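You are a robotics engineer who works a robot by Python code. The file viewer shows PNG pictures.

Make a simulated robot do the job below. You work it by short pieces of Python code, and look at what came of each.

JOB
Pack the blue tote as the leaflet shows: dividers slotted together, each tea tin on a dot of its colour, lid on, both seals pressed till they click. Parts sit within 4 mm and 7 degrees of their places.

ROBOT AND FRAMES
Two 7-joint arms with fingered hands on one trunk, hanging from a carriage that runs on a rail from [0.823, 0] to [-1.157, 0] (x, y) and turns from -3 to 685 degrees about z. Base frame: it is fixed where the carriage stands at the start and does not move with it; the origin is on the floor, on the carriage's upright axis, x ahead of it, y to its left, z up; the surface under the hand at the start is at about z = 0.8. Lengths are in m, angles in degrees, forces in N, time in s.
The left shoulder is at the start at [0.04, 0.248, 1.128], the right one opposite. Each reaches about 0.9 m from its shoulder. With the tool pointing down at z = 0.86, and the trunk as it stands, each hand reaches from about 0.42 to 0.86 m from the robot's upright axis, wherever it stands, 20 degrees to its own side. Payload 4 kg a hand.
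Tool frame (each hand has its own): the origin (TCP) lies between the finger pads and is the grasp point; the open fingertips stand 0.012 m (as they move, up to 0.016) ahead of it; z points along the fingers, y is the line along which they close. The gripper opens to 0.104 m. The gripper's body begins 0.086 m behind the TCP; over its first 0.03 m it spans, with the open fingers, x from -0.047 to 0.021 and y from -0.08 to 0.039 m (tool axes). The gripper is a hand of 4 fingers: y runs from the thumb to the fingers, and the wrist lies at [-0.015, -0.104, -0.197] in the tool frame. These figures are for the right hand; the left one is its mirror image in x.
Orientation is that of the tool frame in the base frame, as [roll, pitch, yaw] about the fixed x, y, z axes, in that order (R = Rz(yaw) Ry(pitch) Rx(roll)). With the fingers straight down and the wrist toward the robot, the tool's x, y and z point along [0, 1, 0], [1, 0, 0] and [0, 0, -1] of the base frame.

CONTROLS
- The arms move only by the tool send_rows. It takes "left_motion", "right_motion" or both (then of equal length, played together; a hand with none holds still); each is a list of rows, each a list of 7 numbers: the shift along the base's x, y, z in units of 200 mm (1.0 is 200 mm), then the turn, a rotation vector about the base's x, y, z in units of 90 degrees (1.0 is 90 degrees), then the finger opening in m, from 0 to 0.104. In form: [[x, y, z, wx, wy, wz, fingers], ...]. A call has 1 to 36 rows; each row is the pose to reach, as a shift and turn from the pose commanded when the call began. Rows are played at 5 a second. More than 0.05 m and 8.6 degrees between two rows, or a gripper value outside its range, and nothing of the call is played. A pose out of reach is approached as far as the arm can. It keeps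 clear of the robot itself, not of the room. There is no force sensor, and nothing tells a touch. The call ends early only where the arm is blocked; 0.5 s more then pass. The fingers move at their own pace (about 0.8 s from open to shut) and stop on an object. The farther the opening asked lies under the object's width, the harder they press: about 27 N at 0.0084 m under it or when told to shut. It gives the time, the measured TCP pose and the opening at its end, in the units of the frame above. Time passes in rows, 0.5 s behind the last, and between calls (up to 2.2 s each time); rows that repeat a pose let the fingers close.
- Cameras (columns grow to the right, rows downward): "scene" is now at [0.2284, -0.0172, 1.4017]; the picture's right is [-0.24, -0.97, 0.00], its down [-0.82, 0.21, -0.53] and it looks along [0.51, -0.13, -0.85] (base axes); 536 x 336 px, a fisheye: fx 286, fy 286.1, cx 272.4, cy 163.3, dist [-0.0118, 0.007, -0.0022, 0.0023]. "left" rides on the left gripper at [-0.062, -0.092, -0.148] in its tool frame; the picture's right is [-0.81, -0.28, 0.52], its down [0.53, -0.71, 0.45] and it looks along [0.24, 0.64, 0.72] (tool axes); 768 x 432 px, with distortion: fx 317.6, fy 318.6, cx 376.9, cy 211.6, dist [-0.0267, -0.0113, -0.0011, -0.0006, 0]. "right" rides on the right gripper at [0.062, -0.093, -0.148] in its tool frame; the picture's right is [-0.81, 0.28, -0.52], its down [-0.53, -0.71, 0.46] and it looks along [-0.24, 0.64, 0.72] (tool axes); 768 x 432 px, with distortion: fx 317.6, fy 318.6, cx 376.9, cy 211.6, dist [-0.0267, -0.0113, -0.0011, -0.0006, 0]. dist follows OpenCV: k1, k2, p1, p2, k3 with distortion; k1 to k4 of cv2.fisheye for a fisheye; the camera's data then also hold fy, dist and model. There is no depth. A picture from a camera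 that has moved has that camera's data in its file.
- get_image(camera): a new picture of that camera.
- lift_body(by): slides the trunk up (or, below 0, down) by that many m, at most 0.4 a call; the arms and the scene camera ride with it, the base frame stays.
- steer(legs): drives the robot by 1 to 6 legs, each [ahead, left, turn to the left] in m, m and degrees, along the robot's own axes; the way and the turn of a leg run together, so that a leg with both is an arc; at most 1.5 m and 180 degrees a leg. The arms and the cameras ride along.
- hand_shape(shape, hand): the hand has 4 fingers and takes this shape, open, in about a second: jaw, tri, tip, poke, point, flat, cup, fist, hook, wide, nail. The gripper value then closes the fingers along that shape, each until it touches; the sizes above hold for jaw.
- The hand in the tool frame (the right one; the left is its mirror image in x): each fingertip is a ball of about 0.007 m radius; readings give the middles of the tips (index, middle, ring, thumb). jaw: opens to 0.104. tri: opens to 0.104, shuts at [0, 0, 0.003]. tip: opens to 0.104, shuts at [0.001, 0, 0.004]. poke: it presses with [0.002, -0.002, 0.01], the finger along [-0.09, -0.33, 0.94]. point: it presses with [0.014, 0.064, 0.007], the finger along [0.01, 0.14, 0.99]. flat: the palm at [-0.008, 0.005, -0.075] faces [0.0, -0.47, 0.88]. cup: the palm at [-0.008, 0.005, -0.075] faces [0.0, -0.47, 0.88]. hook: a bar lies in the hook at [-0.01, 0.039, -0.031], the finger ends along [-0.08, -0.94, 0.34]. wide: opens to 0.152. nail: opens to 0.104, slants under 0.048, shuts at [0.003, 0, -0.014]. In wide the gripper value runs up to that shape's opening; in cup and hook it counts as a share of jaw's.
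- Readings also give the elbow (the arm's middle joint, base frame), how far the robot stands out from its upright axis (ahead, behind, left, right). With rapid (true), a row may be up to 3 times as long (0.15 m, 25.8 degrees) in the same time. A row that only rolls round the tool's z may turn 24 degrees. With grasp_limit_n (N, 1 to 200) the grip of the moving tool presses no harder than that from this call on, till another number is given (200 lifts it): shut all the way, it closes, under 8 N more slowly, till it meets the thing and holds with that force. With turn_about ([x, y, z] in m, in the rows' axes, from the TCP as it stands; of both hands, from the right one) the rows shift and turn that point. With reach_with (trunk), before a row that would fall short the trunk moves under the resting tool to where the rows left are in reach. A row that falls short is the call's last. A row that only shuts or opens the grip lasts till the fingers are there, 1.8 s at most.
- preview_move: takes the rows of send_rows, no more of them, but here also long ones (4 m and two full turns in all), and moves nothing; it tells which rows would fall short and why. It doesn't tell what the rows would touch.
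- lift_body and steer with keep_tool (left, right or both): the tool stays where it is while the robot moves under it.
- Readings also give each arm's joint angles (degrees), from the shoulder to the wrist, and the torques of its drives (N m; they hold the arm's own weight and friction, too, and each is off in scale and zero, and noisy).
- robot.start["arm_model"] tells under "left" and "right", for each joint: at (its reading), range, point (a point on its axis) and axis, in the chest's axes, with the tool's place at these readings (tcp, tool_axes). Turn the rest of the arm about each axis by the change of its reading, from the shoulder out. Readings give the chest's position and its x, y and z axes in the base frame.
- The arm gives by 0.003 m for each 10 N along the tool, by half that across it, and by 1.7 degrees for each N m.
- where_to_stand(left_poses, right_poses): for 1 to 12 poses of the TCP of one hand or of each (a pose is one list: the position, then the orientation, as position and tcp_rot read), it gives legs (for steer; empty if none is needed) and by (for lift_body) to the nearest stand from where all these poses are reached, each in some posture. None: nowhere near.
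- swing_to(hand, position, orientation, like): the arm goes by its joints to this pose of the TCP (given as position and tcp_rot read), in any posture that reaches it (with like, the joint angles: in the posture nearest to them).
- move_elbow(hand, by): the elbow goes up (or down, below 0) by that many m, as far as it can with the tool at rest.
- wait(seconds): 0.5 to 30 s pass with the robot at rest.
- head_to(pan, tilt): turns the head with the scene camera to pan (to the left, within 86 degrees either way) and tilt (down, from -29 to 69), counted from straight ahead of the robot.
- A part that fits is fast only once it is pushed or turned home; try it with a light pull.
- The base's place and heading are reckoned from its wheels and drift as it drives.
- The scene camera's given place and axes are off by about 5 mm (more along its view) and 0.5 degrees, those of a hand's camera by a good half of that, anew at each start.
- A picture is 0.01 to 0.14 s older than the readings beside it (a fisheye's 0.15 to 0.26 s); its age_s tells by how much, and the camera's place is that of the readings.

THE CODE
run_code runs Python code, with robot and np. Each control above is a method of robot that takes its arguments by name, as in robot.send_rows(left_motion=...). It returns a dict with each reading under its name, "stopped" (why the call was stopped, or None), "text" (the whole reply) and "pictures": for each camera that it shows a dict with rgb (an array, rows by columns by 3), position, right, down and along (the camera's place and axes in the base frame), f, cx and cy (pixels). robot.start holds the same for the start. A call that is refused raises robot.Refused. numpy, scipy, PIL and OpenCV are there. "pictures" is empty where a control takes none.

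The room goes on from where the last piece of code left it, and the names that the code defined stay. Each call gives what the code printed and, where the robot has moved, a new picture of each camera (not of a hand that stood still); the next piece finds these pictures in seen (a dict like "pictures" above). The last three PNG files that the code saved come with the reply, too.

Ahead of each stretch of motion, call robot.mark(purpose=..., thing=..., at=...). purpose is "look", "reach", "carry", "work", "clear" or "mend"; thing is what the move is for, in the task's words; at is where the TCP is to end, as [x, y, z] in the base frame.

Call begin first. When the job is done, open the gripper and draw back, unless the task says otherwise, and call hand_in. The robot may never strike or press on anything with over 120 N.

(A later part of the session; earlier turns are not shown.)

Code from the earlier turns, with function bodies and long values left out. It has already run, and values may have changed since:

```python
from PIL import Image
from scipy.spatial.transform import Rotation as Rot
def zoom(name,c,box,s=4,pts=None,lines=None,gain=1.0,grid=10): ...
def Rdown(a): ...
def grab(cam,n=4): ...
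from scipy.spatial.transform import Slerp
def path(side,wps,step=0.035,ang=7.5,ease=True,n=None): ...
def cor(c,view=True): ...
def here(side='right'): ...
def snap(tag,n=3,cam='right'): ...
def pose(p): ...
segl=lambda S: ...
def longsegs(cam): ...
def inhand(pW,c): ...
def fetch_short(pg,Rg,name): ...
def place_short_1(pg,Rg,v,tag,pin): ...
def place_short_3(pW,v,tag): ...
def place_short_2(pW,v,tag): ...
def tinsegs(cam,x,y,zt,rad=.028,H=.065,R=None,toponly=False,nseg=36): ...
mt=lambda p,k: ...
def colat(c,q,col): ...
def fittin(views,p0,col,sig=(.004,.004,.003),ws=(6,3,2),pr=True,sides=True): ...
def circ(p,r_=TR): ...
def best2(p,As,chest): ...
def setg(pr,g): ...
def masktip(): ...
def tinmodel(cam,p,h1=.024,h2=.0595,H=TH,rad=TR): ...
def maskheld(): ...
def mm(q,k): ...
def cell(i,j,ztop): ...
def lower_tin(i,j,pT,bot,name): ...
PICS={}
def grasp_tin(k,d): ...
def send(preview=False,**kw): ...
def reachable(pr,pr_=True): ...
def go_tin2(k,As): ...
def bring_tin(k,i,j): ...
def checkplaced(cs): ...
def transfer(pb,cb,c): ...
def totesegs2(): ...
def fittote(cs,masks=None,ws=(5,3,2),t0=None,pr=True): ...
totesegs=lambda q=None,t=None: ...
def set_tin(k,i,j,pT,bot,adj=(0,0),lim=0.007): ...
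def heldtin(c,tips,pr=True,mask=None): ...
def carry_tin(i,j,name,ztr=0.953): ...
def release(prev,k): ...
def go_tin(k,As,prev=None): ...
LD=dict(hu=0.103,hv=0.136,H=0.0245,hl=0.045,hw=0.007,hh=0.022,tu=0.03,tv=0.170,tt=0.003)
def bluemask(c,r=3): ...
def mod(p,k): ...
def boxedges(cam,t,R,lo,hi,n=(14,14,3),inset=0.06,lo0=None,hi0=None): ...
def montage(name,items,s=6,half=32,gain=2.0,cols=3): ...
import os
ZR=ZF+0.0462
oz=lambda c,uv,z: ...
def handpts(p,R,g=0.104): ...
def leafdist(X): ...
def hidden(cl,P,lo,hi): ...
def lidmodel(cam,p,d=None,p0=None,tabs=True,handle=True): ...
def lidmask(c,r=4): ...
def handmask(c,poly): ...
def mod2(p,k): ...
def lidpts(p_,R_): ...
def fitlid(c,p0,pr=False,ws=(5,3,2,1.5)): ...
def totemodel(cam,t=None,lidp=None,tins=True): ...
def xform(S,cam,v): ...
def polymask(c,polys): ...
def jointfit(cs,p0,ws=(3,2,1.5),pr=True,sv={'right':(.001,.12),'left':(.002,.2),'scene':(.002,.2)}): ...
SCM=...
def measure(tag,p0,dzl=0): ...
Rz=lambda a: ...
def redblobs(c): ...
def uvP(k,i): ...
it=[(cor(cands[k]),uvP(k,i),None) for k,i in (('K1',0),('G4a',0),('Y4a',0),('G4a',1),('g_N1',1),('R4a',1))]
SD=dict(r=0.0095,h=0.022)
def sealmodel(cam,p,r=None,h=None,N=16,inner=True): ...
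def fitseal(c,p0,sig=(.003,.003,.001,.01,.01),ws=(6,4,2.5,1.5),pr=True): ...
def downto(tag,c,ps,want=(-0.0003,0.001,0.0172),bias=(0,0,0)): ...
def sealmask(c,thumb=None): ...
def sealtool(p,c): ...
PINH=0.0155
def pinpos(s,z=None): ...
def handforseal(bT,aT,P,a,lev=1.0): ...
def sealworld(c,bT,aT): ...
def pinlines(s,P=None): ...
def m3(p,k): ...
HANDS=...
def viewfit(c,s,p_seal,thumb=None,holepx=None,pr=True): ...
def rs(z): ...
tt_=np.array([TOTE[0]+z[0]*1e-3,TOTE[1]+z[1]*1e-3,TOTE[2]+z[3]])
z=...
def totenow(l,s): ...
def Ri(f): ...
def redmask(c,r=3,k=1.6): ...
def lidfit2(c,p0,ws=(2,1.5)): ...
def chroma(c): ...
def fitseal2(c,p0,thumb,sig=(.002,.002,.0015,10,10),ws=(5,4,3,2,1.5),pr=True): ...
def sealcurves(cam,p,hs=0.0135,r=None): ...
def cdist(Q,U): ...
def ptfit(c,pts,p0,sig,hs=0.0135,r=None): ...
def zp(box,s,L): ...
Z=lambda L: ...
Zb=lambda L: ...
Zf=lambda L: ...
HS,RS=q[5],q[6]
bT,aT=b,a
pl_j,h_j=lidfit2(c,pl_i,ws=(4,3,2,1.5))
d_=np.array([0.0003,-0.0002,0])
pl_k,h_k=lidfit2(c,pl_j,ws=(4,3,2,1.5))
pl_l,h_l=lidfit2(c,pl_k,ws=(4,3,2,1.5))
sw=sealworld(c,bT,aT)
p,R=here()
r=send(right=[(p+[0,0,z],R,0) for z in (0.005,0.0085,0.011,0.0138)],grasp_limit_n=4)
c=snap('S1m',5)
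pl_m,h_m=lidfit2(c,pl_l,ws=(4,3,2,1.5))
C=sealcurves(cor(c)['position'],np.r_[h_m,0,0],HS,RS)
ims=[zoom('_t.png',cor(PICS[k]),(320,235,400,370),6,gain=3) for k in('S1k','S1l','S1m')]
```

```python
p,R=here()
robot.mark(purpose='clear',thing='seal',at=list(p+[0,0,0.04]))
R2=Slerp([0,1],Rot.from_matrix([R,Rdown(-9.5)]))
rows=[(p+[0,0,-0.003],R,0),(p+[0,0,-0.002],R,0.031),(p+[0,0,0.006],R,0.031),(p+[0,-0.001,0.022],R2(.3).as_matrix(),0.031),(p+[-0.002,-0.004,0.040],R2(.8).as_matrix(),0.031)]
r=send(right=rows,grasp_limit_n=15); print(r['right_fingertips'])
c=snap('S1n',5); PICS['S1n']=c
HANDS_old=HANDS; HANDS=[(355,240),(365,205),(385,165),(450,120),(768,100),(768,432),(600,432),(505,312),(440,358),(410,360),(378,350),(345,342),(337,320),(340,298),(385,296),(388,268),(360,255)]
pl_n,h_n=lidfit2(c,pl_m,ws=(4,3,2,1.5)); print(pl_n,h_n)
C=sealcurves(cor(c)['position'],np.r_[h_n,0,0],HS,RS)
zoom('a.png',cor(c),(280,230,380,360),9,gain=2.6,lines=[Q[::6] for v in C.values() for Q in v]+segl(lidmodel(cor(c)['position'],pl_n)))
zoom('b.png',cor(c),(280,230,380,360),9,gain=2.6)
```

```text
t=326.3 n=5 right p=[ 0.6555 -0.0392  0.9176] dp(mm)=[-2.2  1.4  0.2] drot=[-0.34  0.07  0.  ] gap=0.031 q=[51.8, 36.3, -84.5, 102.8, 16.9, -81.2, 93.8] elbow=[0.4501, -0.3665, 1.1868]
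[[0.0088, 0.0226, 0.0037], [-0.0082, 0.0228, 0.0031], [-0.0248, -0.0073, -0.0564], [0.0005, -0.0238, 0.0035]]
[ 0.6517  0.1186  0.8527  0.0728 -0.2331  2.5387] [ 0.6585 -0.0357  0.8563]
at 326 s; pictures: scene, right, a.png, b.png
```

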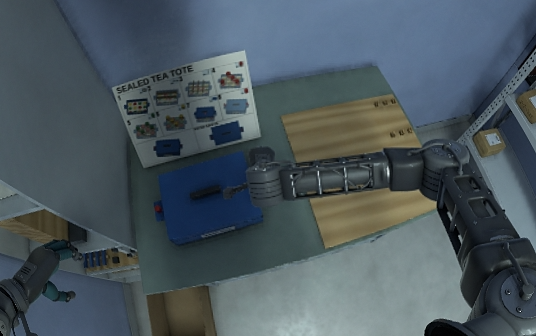

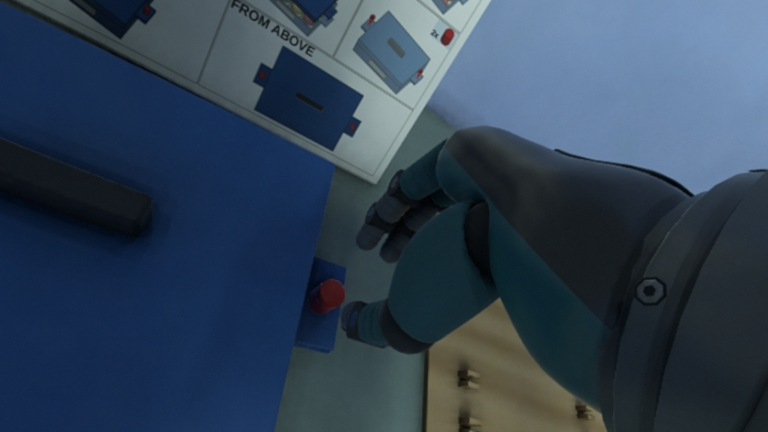

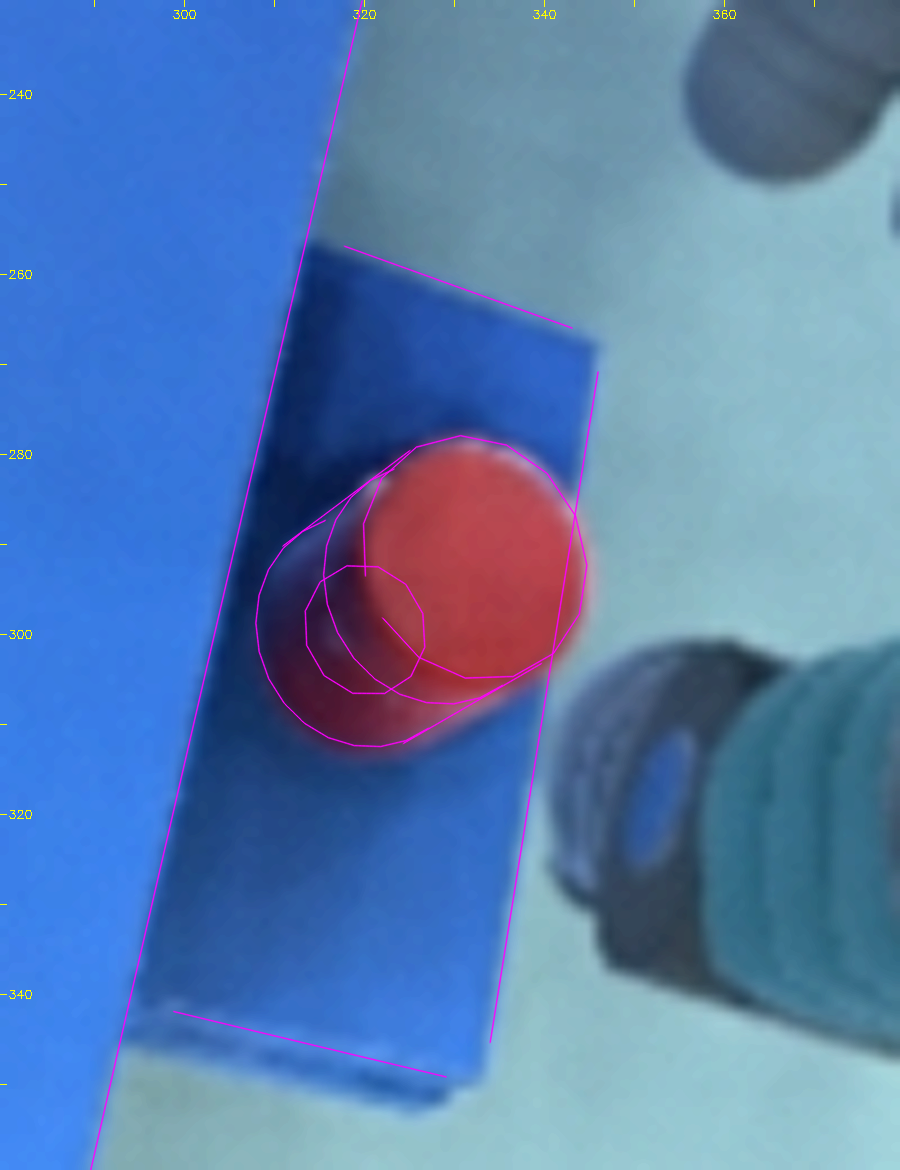

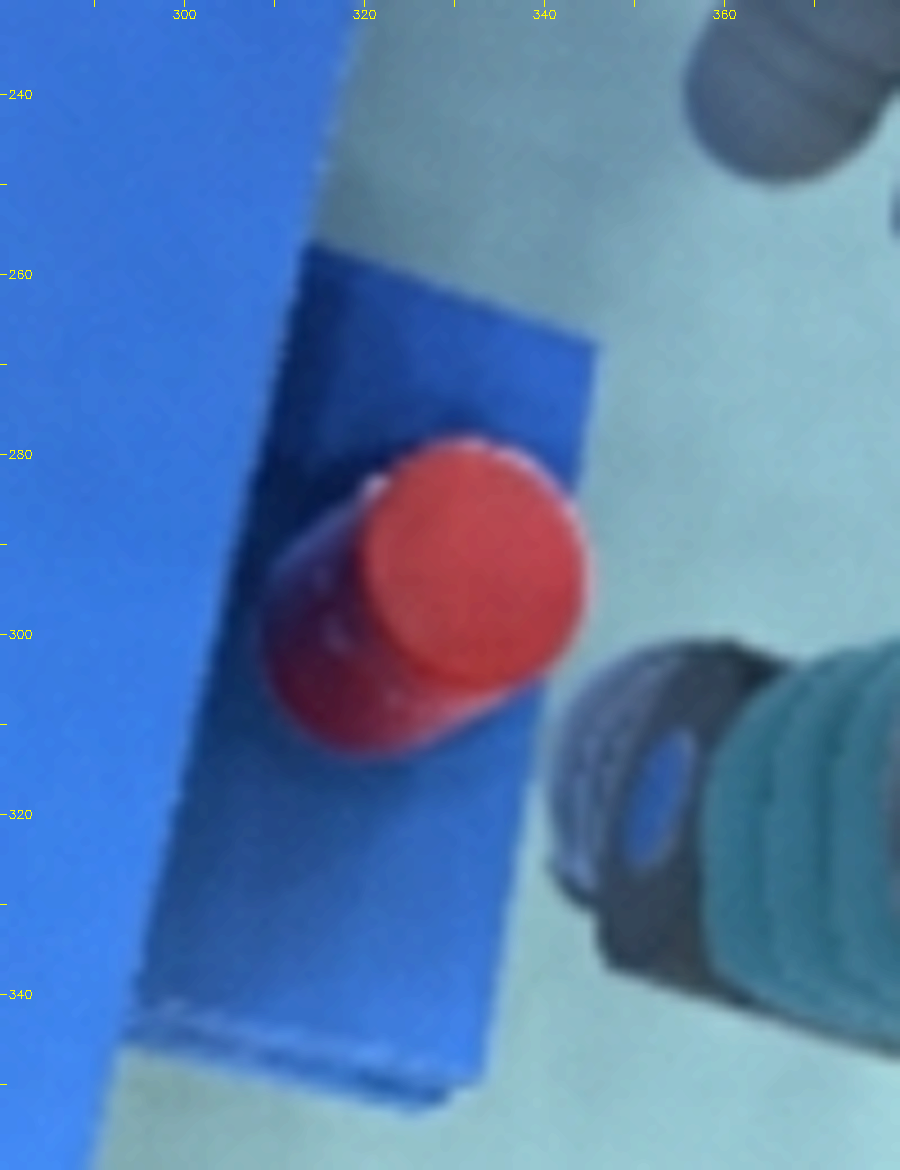

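```python
p,R=here(); tgt=np.array([0.55,-0.17,1.0])
rows=path('right',[(p+[-0.012,-0.02,0.03],Rdown(-7),0.06),(tgt,Rdown(10),0.10)],step=0.04)
assert reachable(rows)
robot.mark(purpose='clear',thing='blue tote',at=list(tgt))
r=send(right=rows)
c=snap('Z',5); PICS['Z']=c
l=grab('left',10); l['tag']='Zl'; s=grab('scene',10); s['tag']='Zs'; PICS['Zl']=l; PICS['Zs']=s
zoom('a.png',cor(c),(60,0,460,260),3,gain=1.6)
zoom('b.png',cor(l),(390,50,630,260),5,gain=1.3)
zoom('c.png',cor(s),(140,135,290,260),7,gain=1.8)
```

```text
t=328.2 n=7 right p=[ 0.5481 -0.1687  1.    ] dp(mm)=[-1.9  1.3  0. ] drot=[-0.02  0.1   0.1 ] gap=0.0961 q=[50.7, 75.4, -83.1, 138.5, 22.8, -65.3, 78.1] elbow=[0.3387, -0.5251, 1.2904]
at 328 s; pictures: scene, right, a.png, b.png, c.png
```

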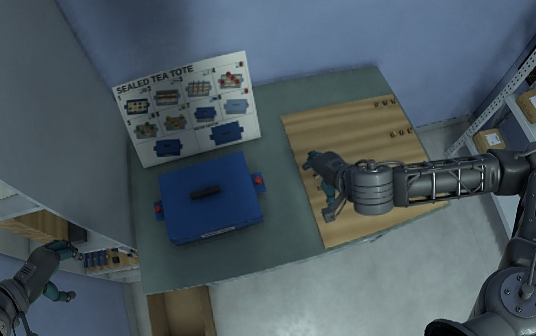

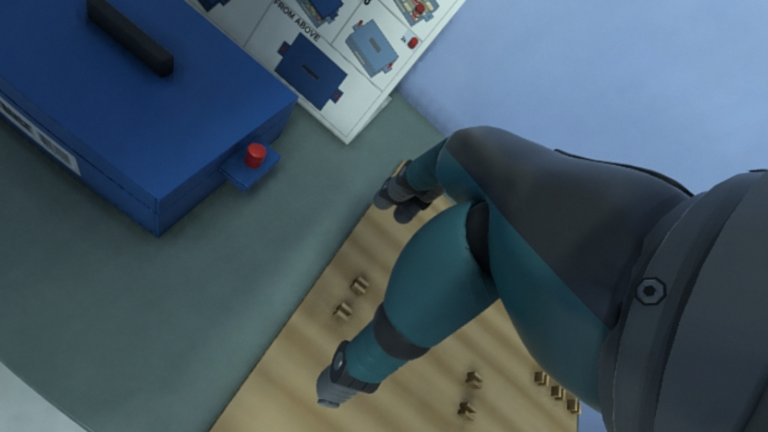

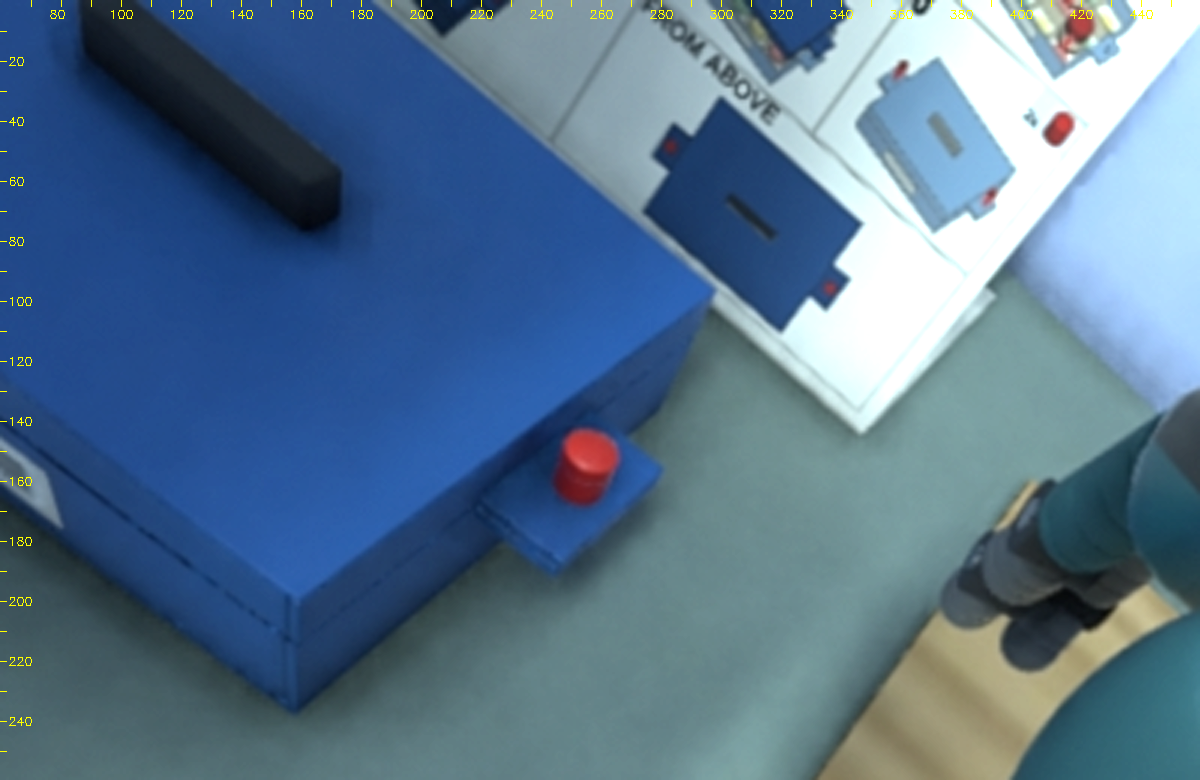

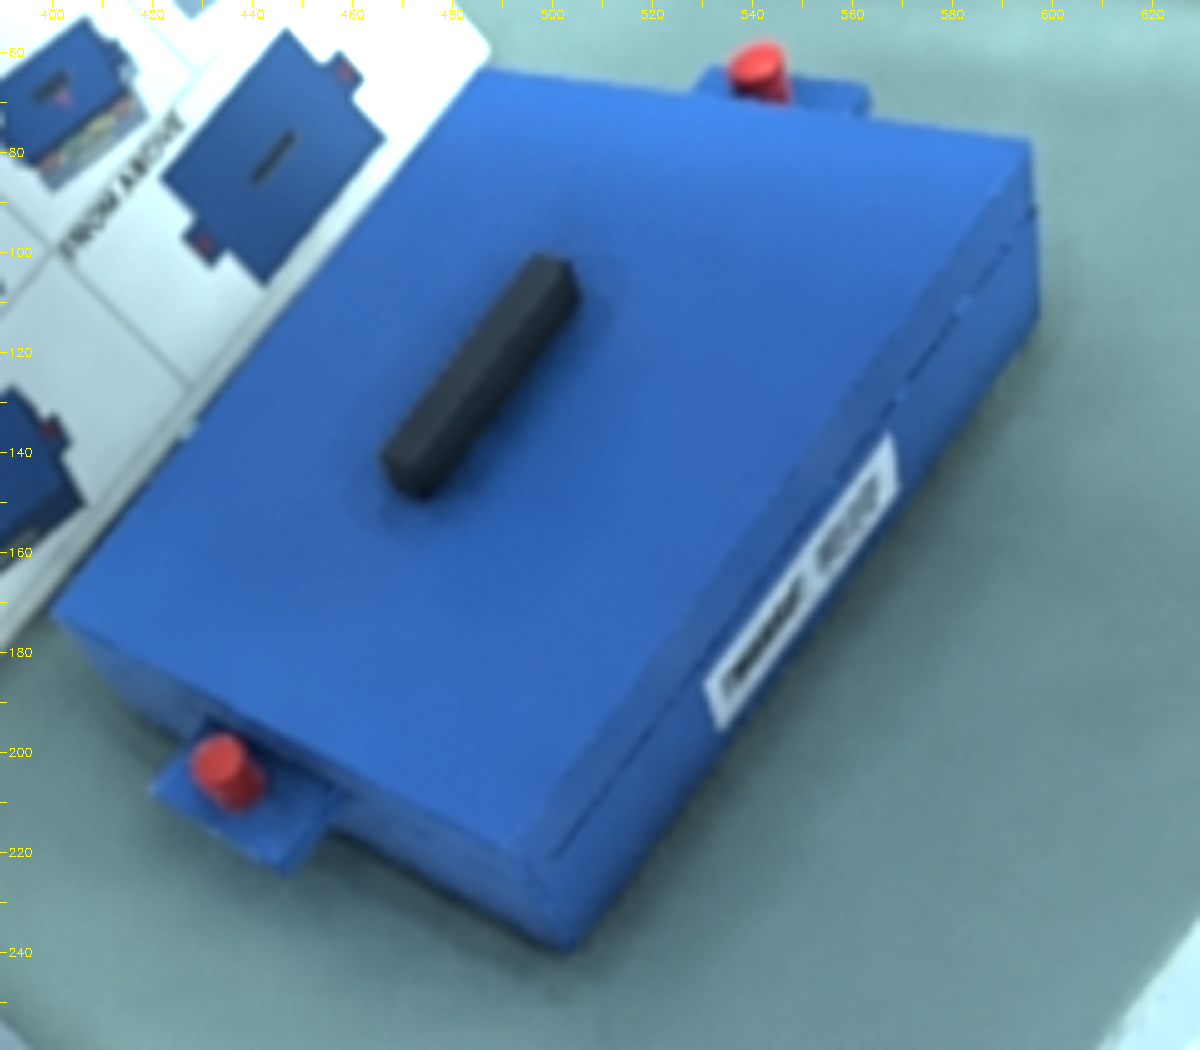

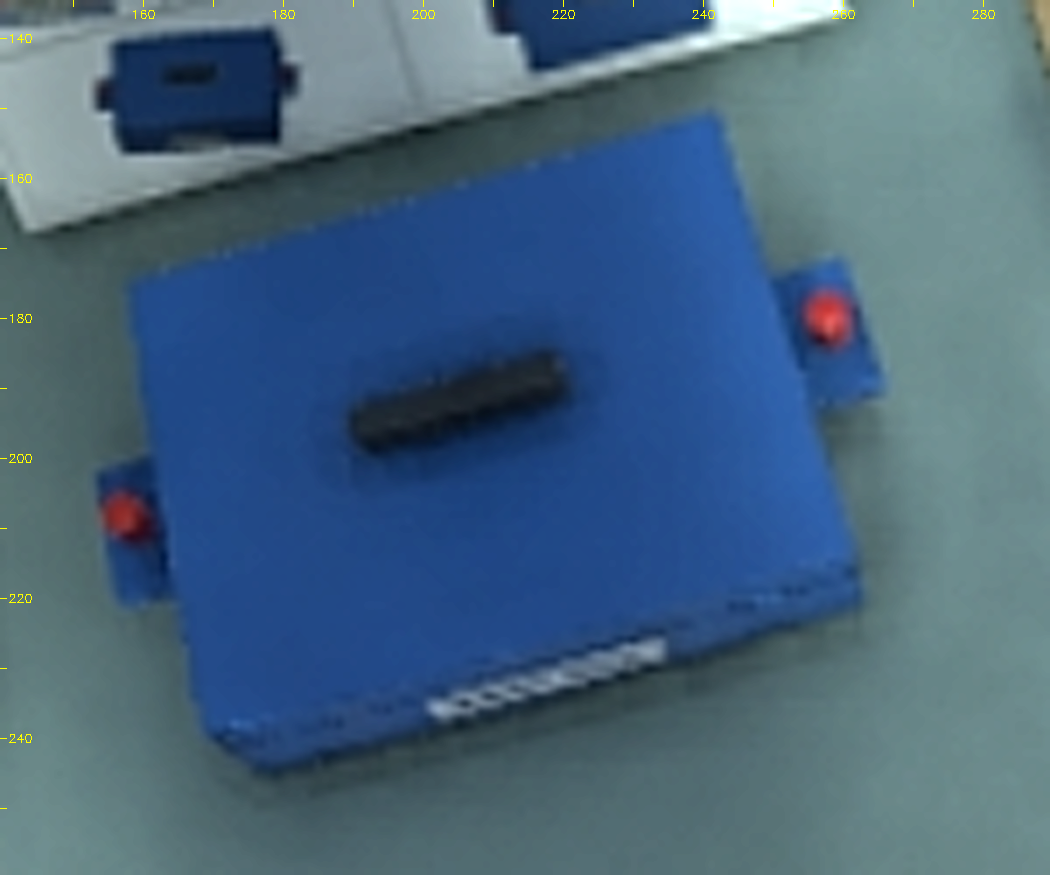

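```python
pLid=np.array([0.6513,0.1185,ZR+0.0005,0,0,2.55]); SD.update(r=0.0089)
def locl(cam,extra=None,tab_only=None):
    d=dict(cam); d['mask']=lidmask(cam,3)|~redmask(cam,3)
    if cam['name']=='scene': d['mask']|=handmask(cam,SCM[1])
    if cam['name']=='left': d['mask']|=handmask(cam,[(380,20),(470,20),(470,80),(440,112),(400,150),(380,150)])
    if extra is not None: d['mask']|=extra
    return efitq([(cor(cam),d)],lambda q,k:lidmodel(cor(cam)['position'],q,None,pLid),pLid,[.003,.003,.0012,.15,.15,.4],ws=(3,2,1.5),thr=3,pr=False)
VZ={k:locl(PICS[k]) for k in('Z','Zl','Zs')}; VZ['S1n']=pl_n
VZ['S0j']=np.r_[tt_[:2],ZR+0.0002+z[2]*1e-3,0,0,tt_[2]]
for k in VZ: print(k,np.round(VZ[k],4))
def sealon(s,keys,sxy):
    V=[]
    for k in keys:
        cam=PICS[k]; d=chroma(cam); d.pop('g',None); m=np.zeros(np.asarray(cam['rgb']).shape[:2],bool)
        if k=='S0j': m|=handmask(cam,[(338,312),(343,303),(350,298),(358,296),(380,296),(380,340),(338,340)])
        if k=='Zl' and s<0: m|=handmask(cam,[(520,66),(570,70),(570,90),(520,90)])
        d['mask']=m; V.append((cor(cam),d))
    def m_(p,k):
        t,R_=pose(VZ[keys[k]]); b=t+R_@(np.array([0,s*LD['hp'],LD['tt']])+p[:3]); return sealmodel(V[k][0]['position'],np.r_[b,0,0],p[3],None,inner=False)
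    p=efitq(V,m_,[0,0,0,0.0087],[sxy,sxy,.004,.0005],ws=(3,2,1.5),thr=3,pr=False)
    return p,V,m_
for s_,keys in((1,['Zl','Zs','S0j']),(1,['Zl','Zs']),(-1,['Z','Zl','Zs','S1n']),(-1,['Z','S1n'])):
    p_,V,m_=sealon(s_,keys,0.001); print(s_,keys,np.round(p_*1000,1))
it=[]
for s_,k in((1,'Zl'),(1,'Zs'),(-1,'Z'),(-1,'Zl')):
    t,R_=pose(VZ[k]); b=t+R_@np.array([0,s_*LD['hp'],LD['tt']]); it.append((cor(PICS[k]),b+[0,0,.01],segl(sealmodel(cor(PICS[k])['position'],np.r_[b,0,0]))))
montage('a.png',it,s=12,half=20,gain=1.5,cols=2); os.remove('_t.png')
```

```text
Traceback (most recent call last):
  File "code149", line 9, in <module>
    VZ['S0j']=np.r_[tt_[:2],ZR+0.0002+z[2]*1e-3,0,0,tt_[2]]
                                      ~^^^
TypeError: 'float' object is not subscriptable
at 328 s; pictures: none, as the robot has not moved
```

```python
VZ['S0j']=np.r_[tt_[:2],ZR+0.00027,0,0,tt_[2]]
for k in VZ: print(k,np.round(VZ[k],4))
def sealon(s,keys,sxy):
    V=[]
    for k in keys:
        cam=PICS[k]; d=chroma(cam); d.pop('g',None); m=np.zeros(np.asarray(cam['rgb']).shape[:2],bool)
        if k=='S0j': m|=handmask(cam,[(338,312),(343,303),(350,298),(358,296),(380,296),(380,340),(338,340)])
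        if k=='Zl' and s<0: m|=handmask(cam,[(520,66),(570,70),(570,90),(520,90)])
        d['mask']=m; V.append((cor(cam),d))
    def m_(p,k):
        t,R_=pose(VZ[keys[k]]); b=t+R_@(np.array([0,s*LD['hp'],LD['tt']])+p[:3]); return sealmodel(V[k][0]['position'],np.r_[b,0,0],p[3],None,inner=False)
    p=efitq(V,m_,[0,0,0,0.0087],[sxy,sxy,.004,.0005],ws=(3,2,1.5),thr=3,pr=False)
    return p,V,m_
for s_,keys in((1,['Zl','Zs','S0j']),(1,['Zl','Zs']),(-1,['Z','Zl','Zs','S1n']),(-1,['Z','S1n'])):
    p_,V,m_=sealon(s_,keys,0.001); print(s_,keys,np.round(p_*1000,1))
it=[]
for s_,k in((1,'Zl'),(1,'Zs'),(-1,'Z'),(-1,'Zl')):
    t,R_=pose(VZ[k]); b=t+R_@np.array([0,s_*LD['hp'],LD['tt']]); it.append((cor(PICS[k]),b+[0,0,.01],segl(sealmodel(cor(PICS[k])['position'],np.r_[b,0,0]))))
montage('a.png',it,s=12,half=20,gain=1.5,cols=2); os.remove('_t.png')
```

```text
Z [0.6513 0.1193 0.8512 0.0851 0.0662 2.4263]
Zl [ 0.6526  0.118   0.8528  0.0019 -0.1943  2.6626]
Zs [ 0.6498  0.1189  0.854  -0.0407 -0.2869  2.5566]
S1n [ 0.6517  0.1186  0.8527  0.0728 -0.2331  2.5387]
S0j [0.6506 0.118  0.8513 0.     0.     2.2508]
1 ['Zl', 'Zs', 'S0j'] [-0.6 -0.9  1.3  8.9]
1 ['Zl', 'Zs'] [ 0.5 -0.6  0.4  8.8]
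-1 ['Z', 'Zl', 'Zs', 'S1n'] [-1.3  0.1  1.9  8.8]
-1 ['Z', 'S1n'] [-1.2  0.2  1.7  8.8]
at 328 s; pictures: a.png
```

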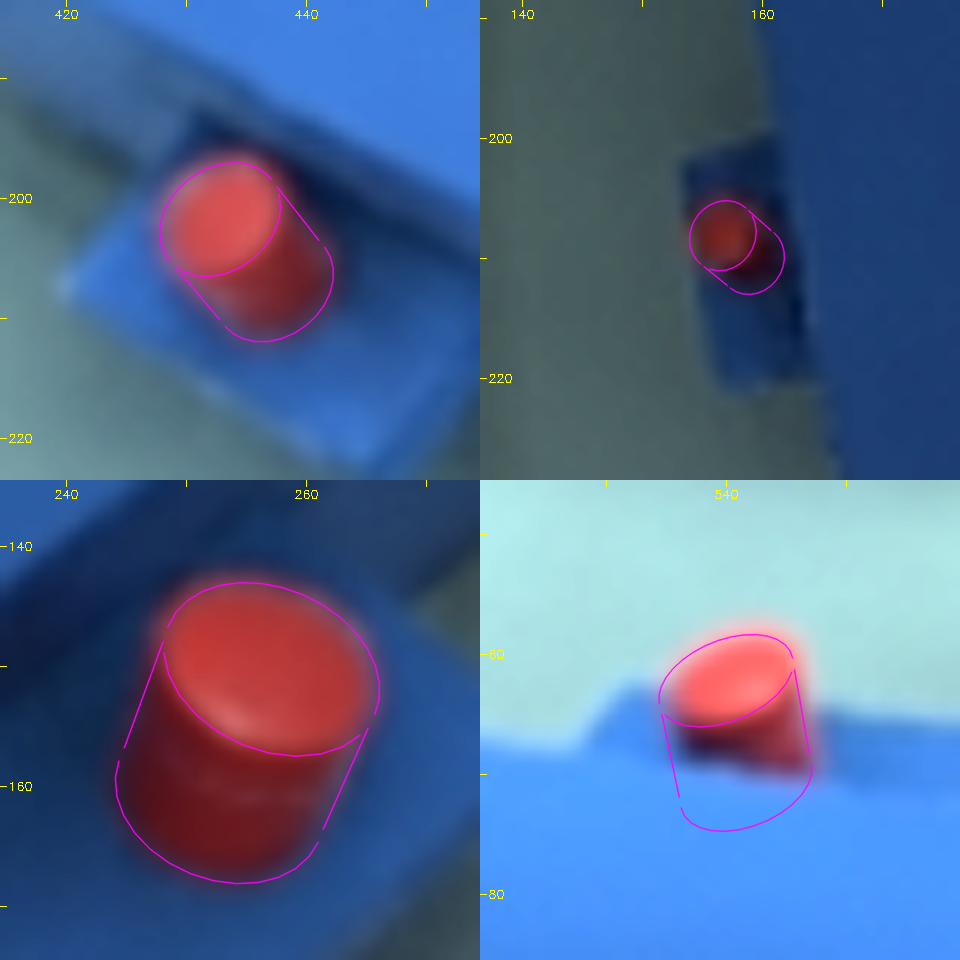

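Request:
hand_in()

```text
Handed in.
```

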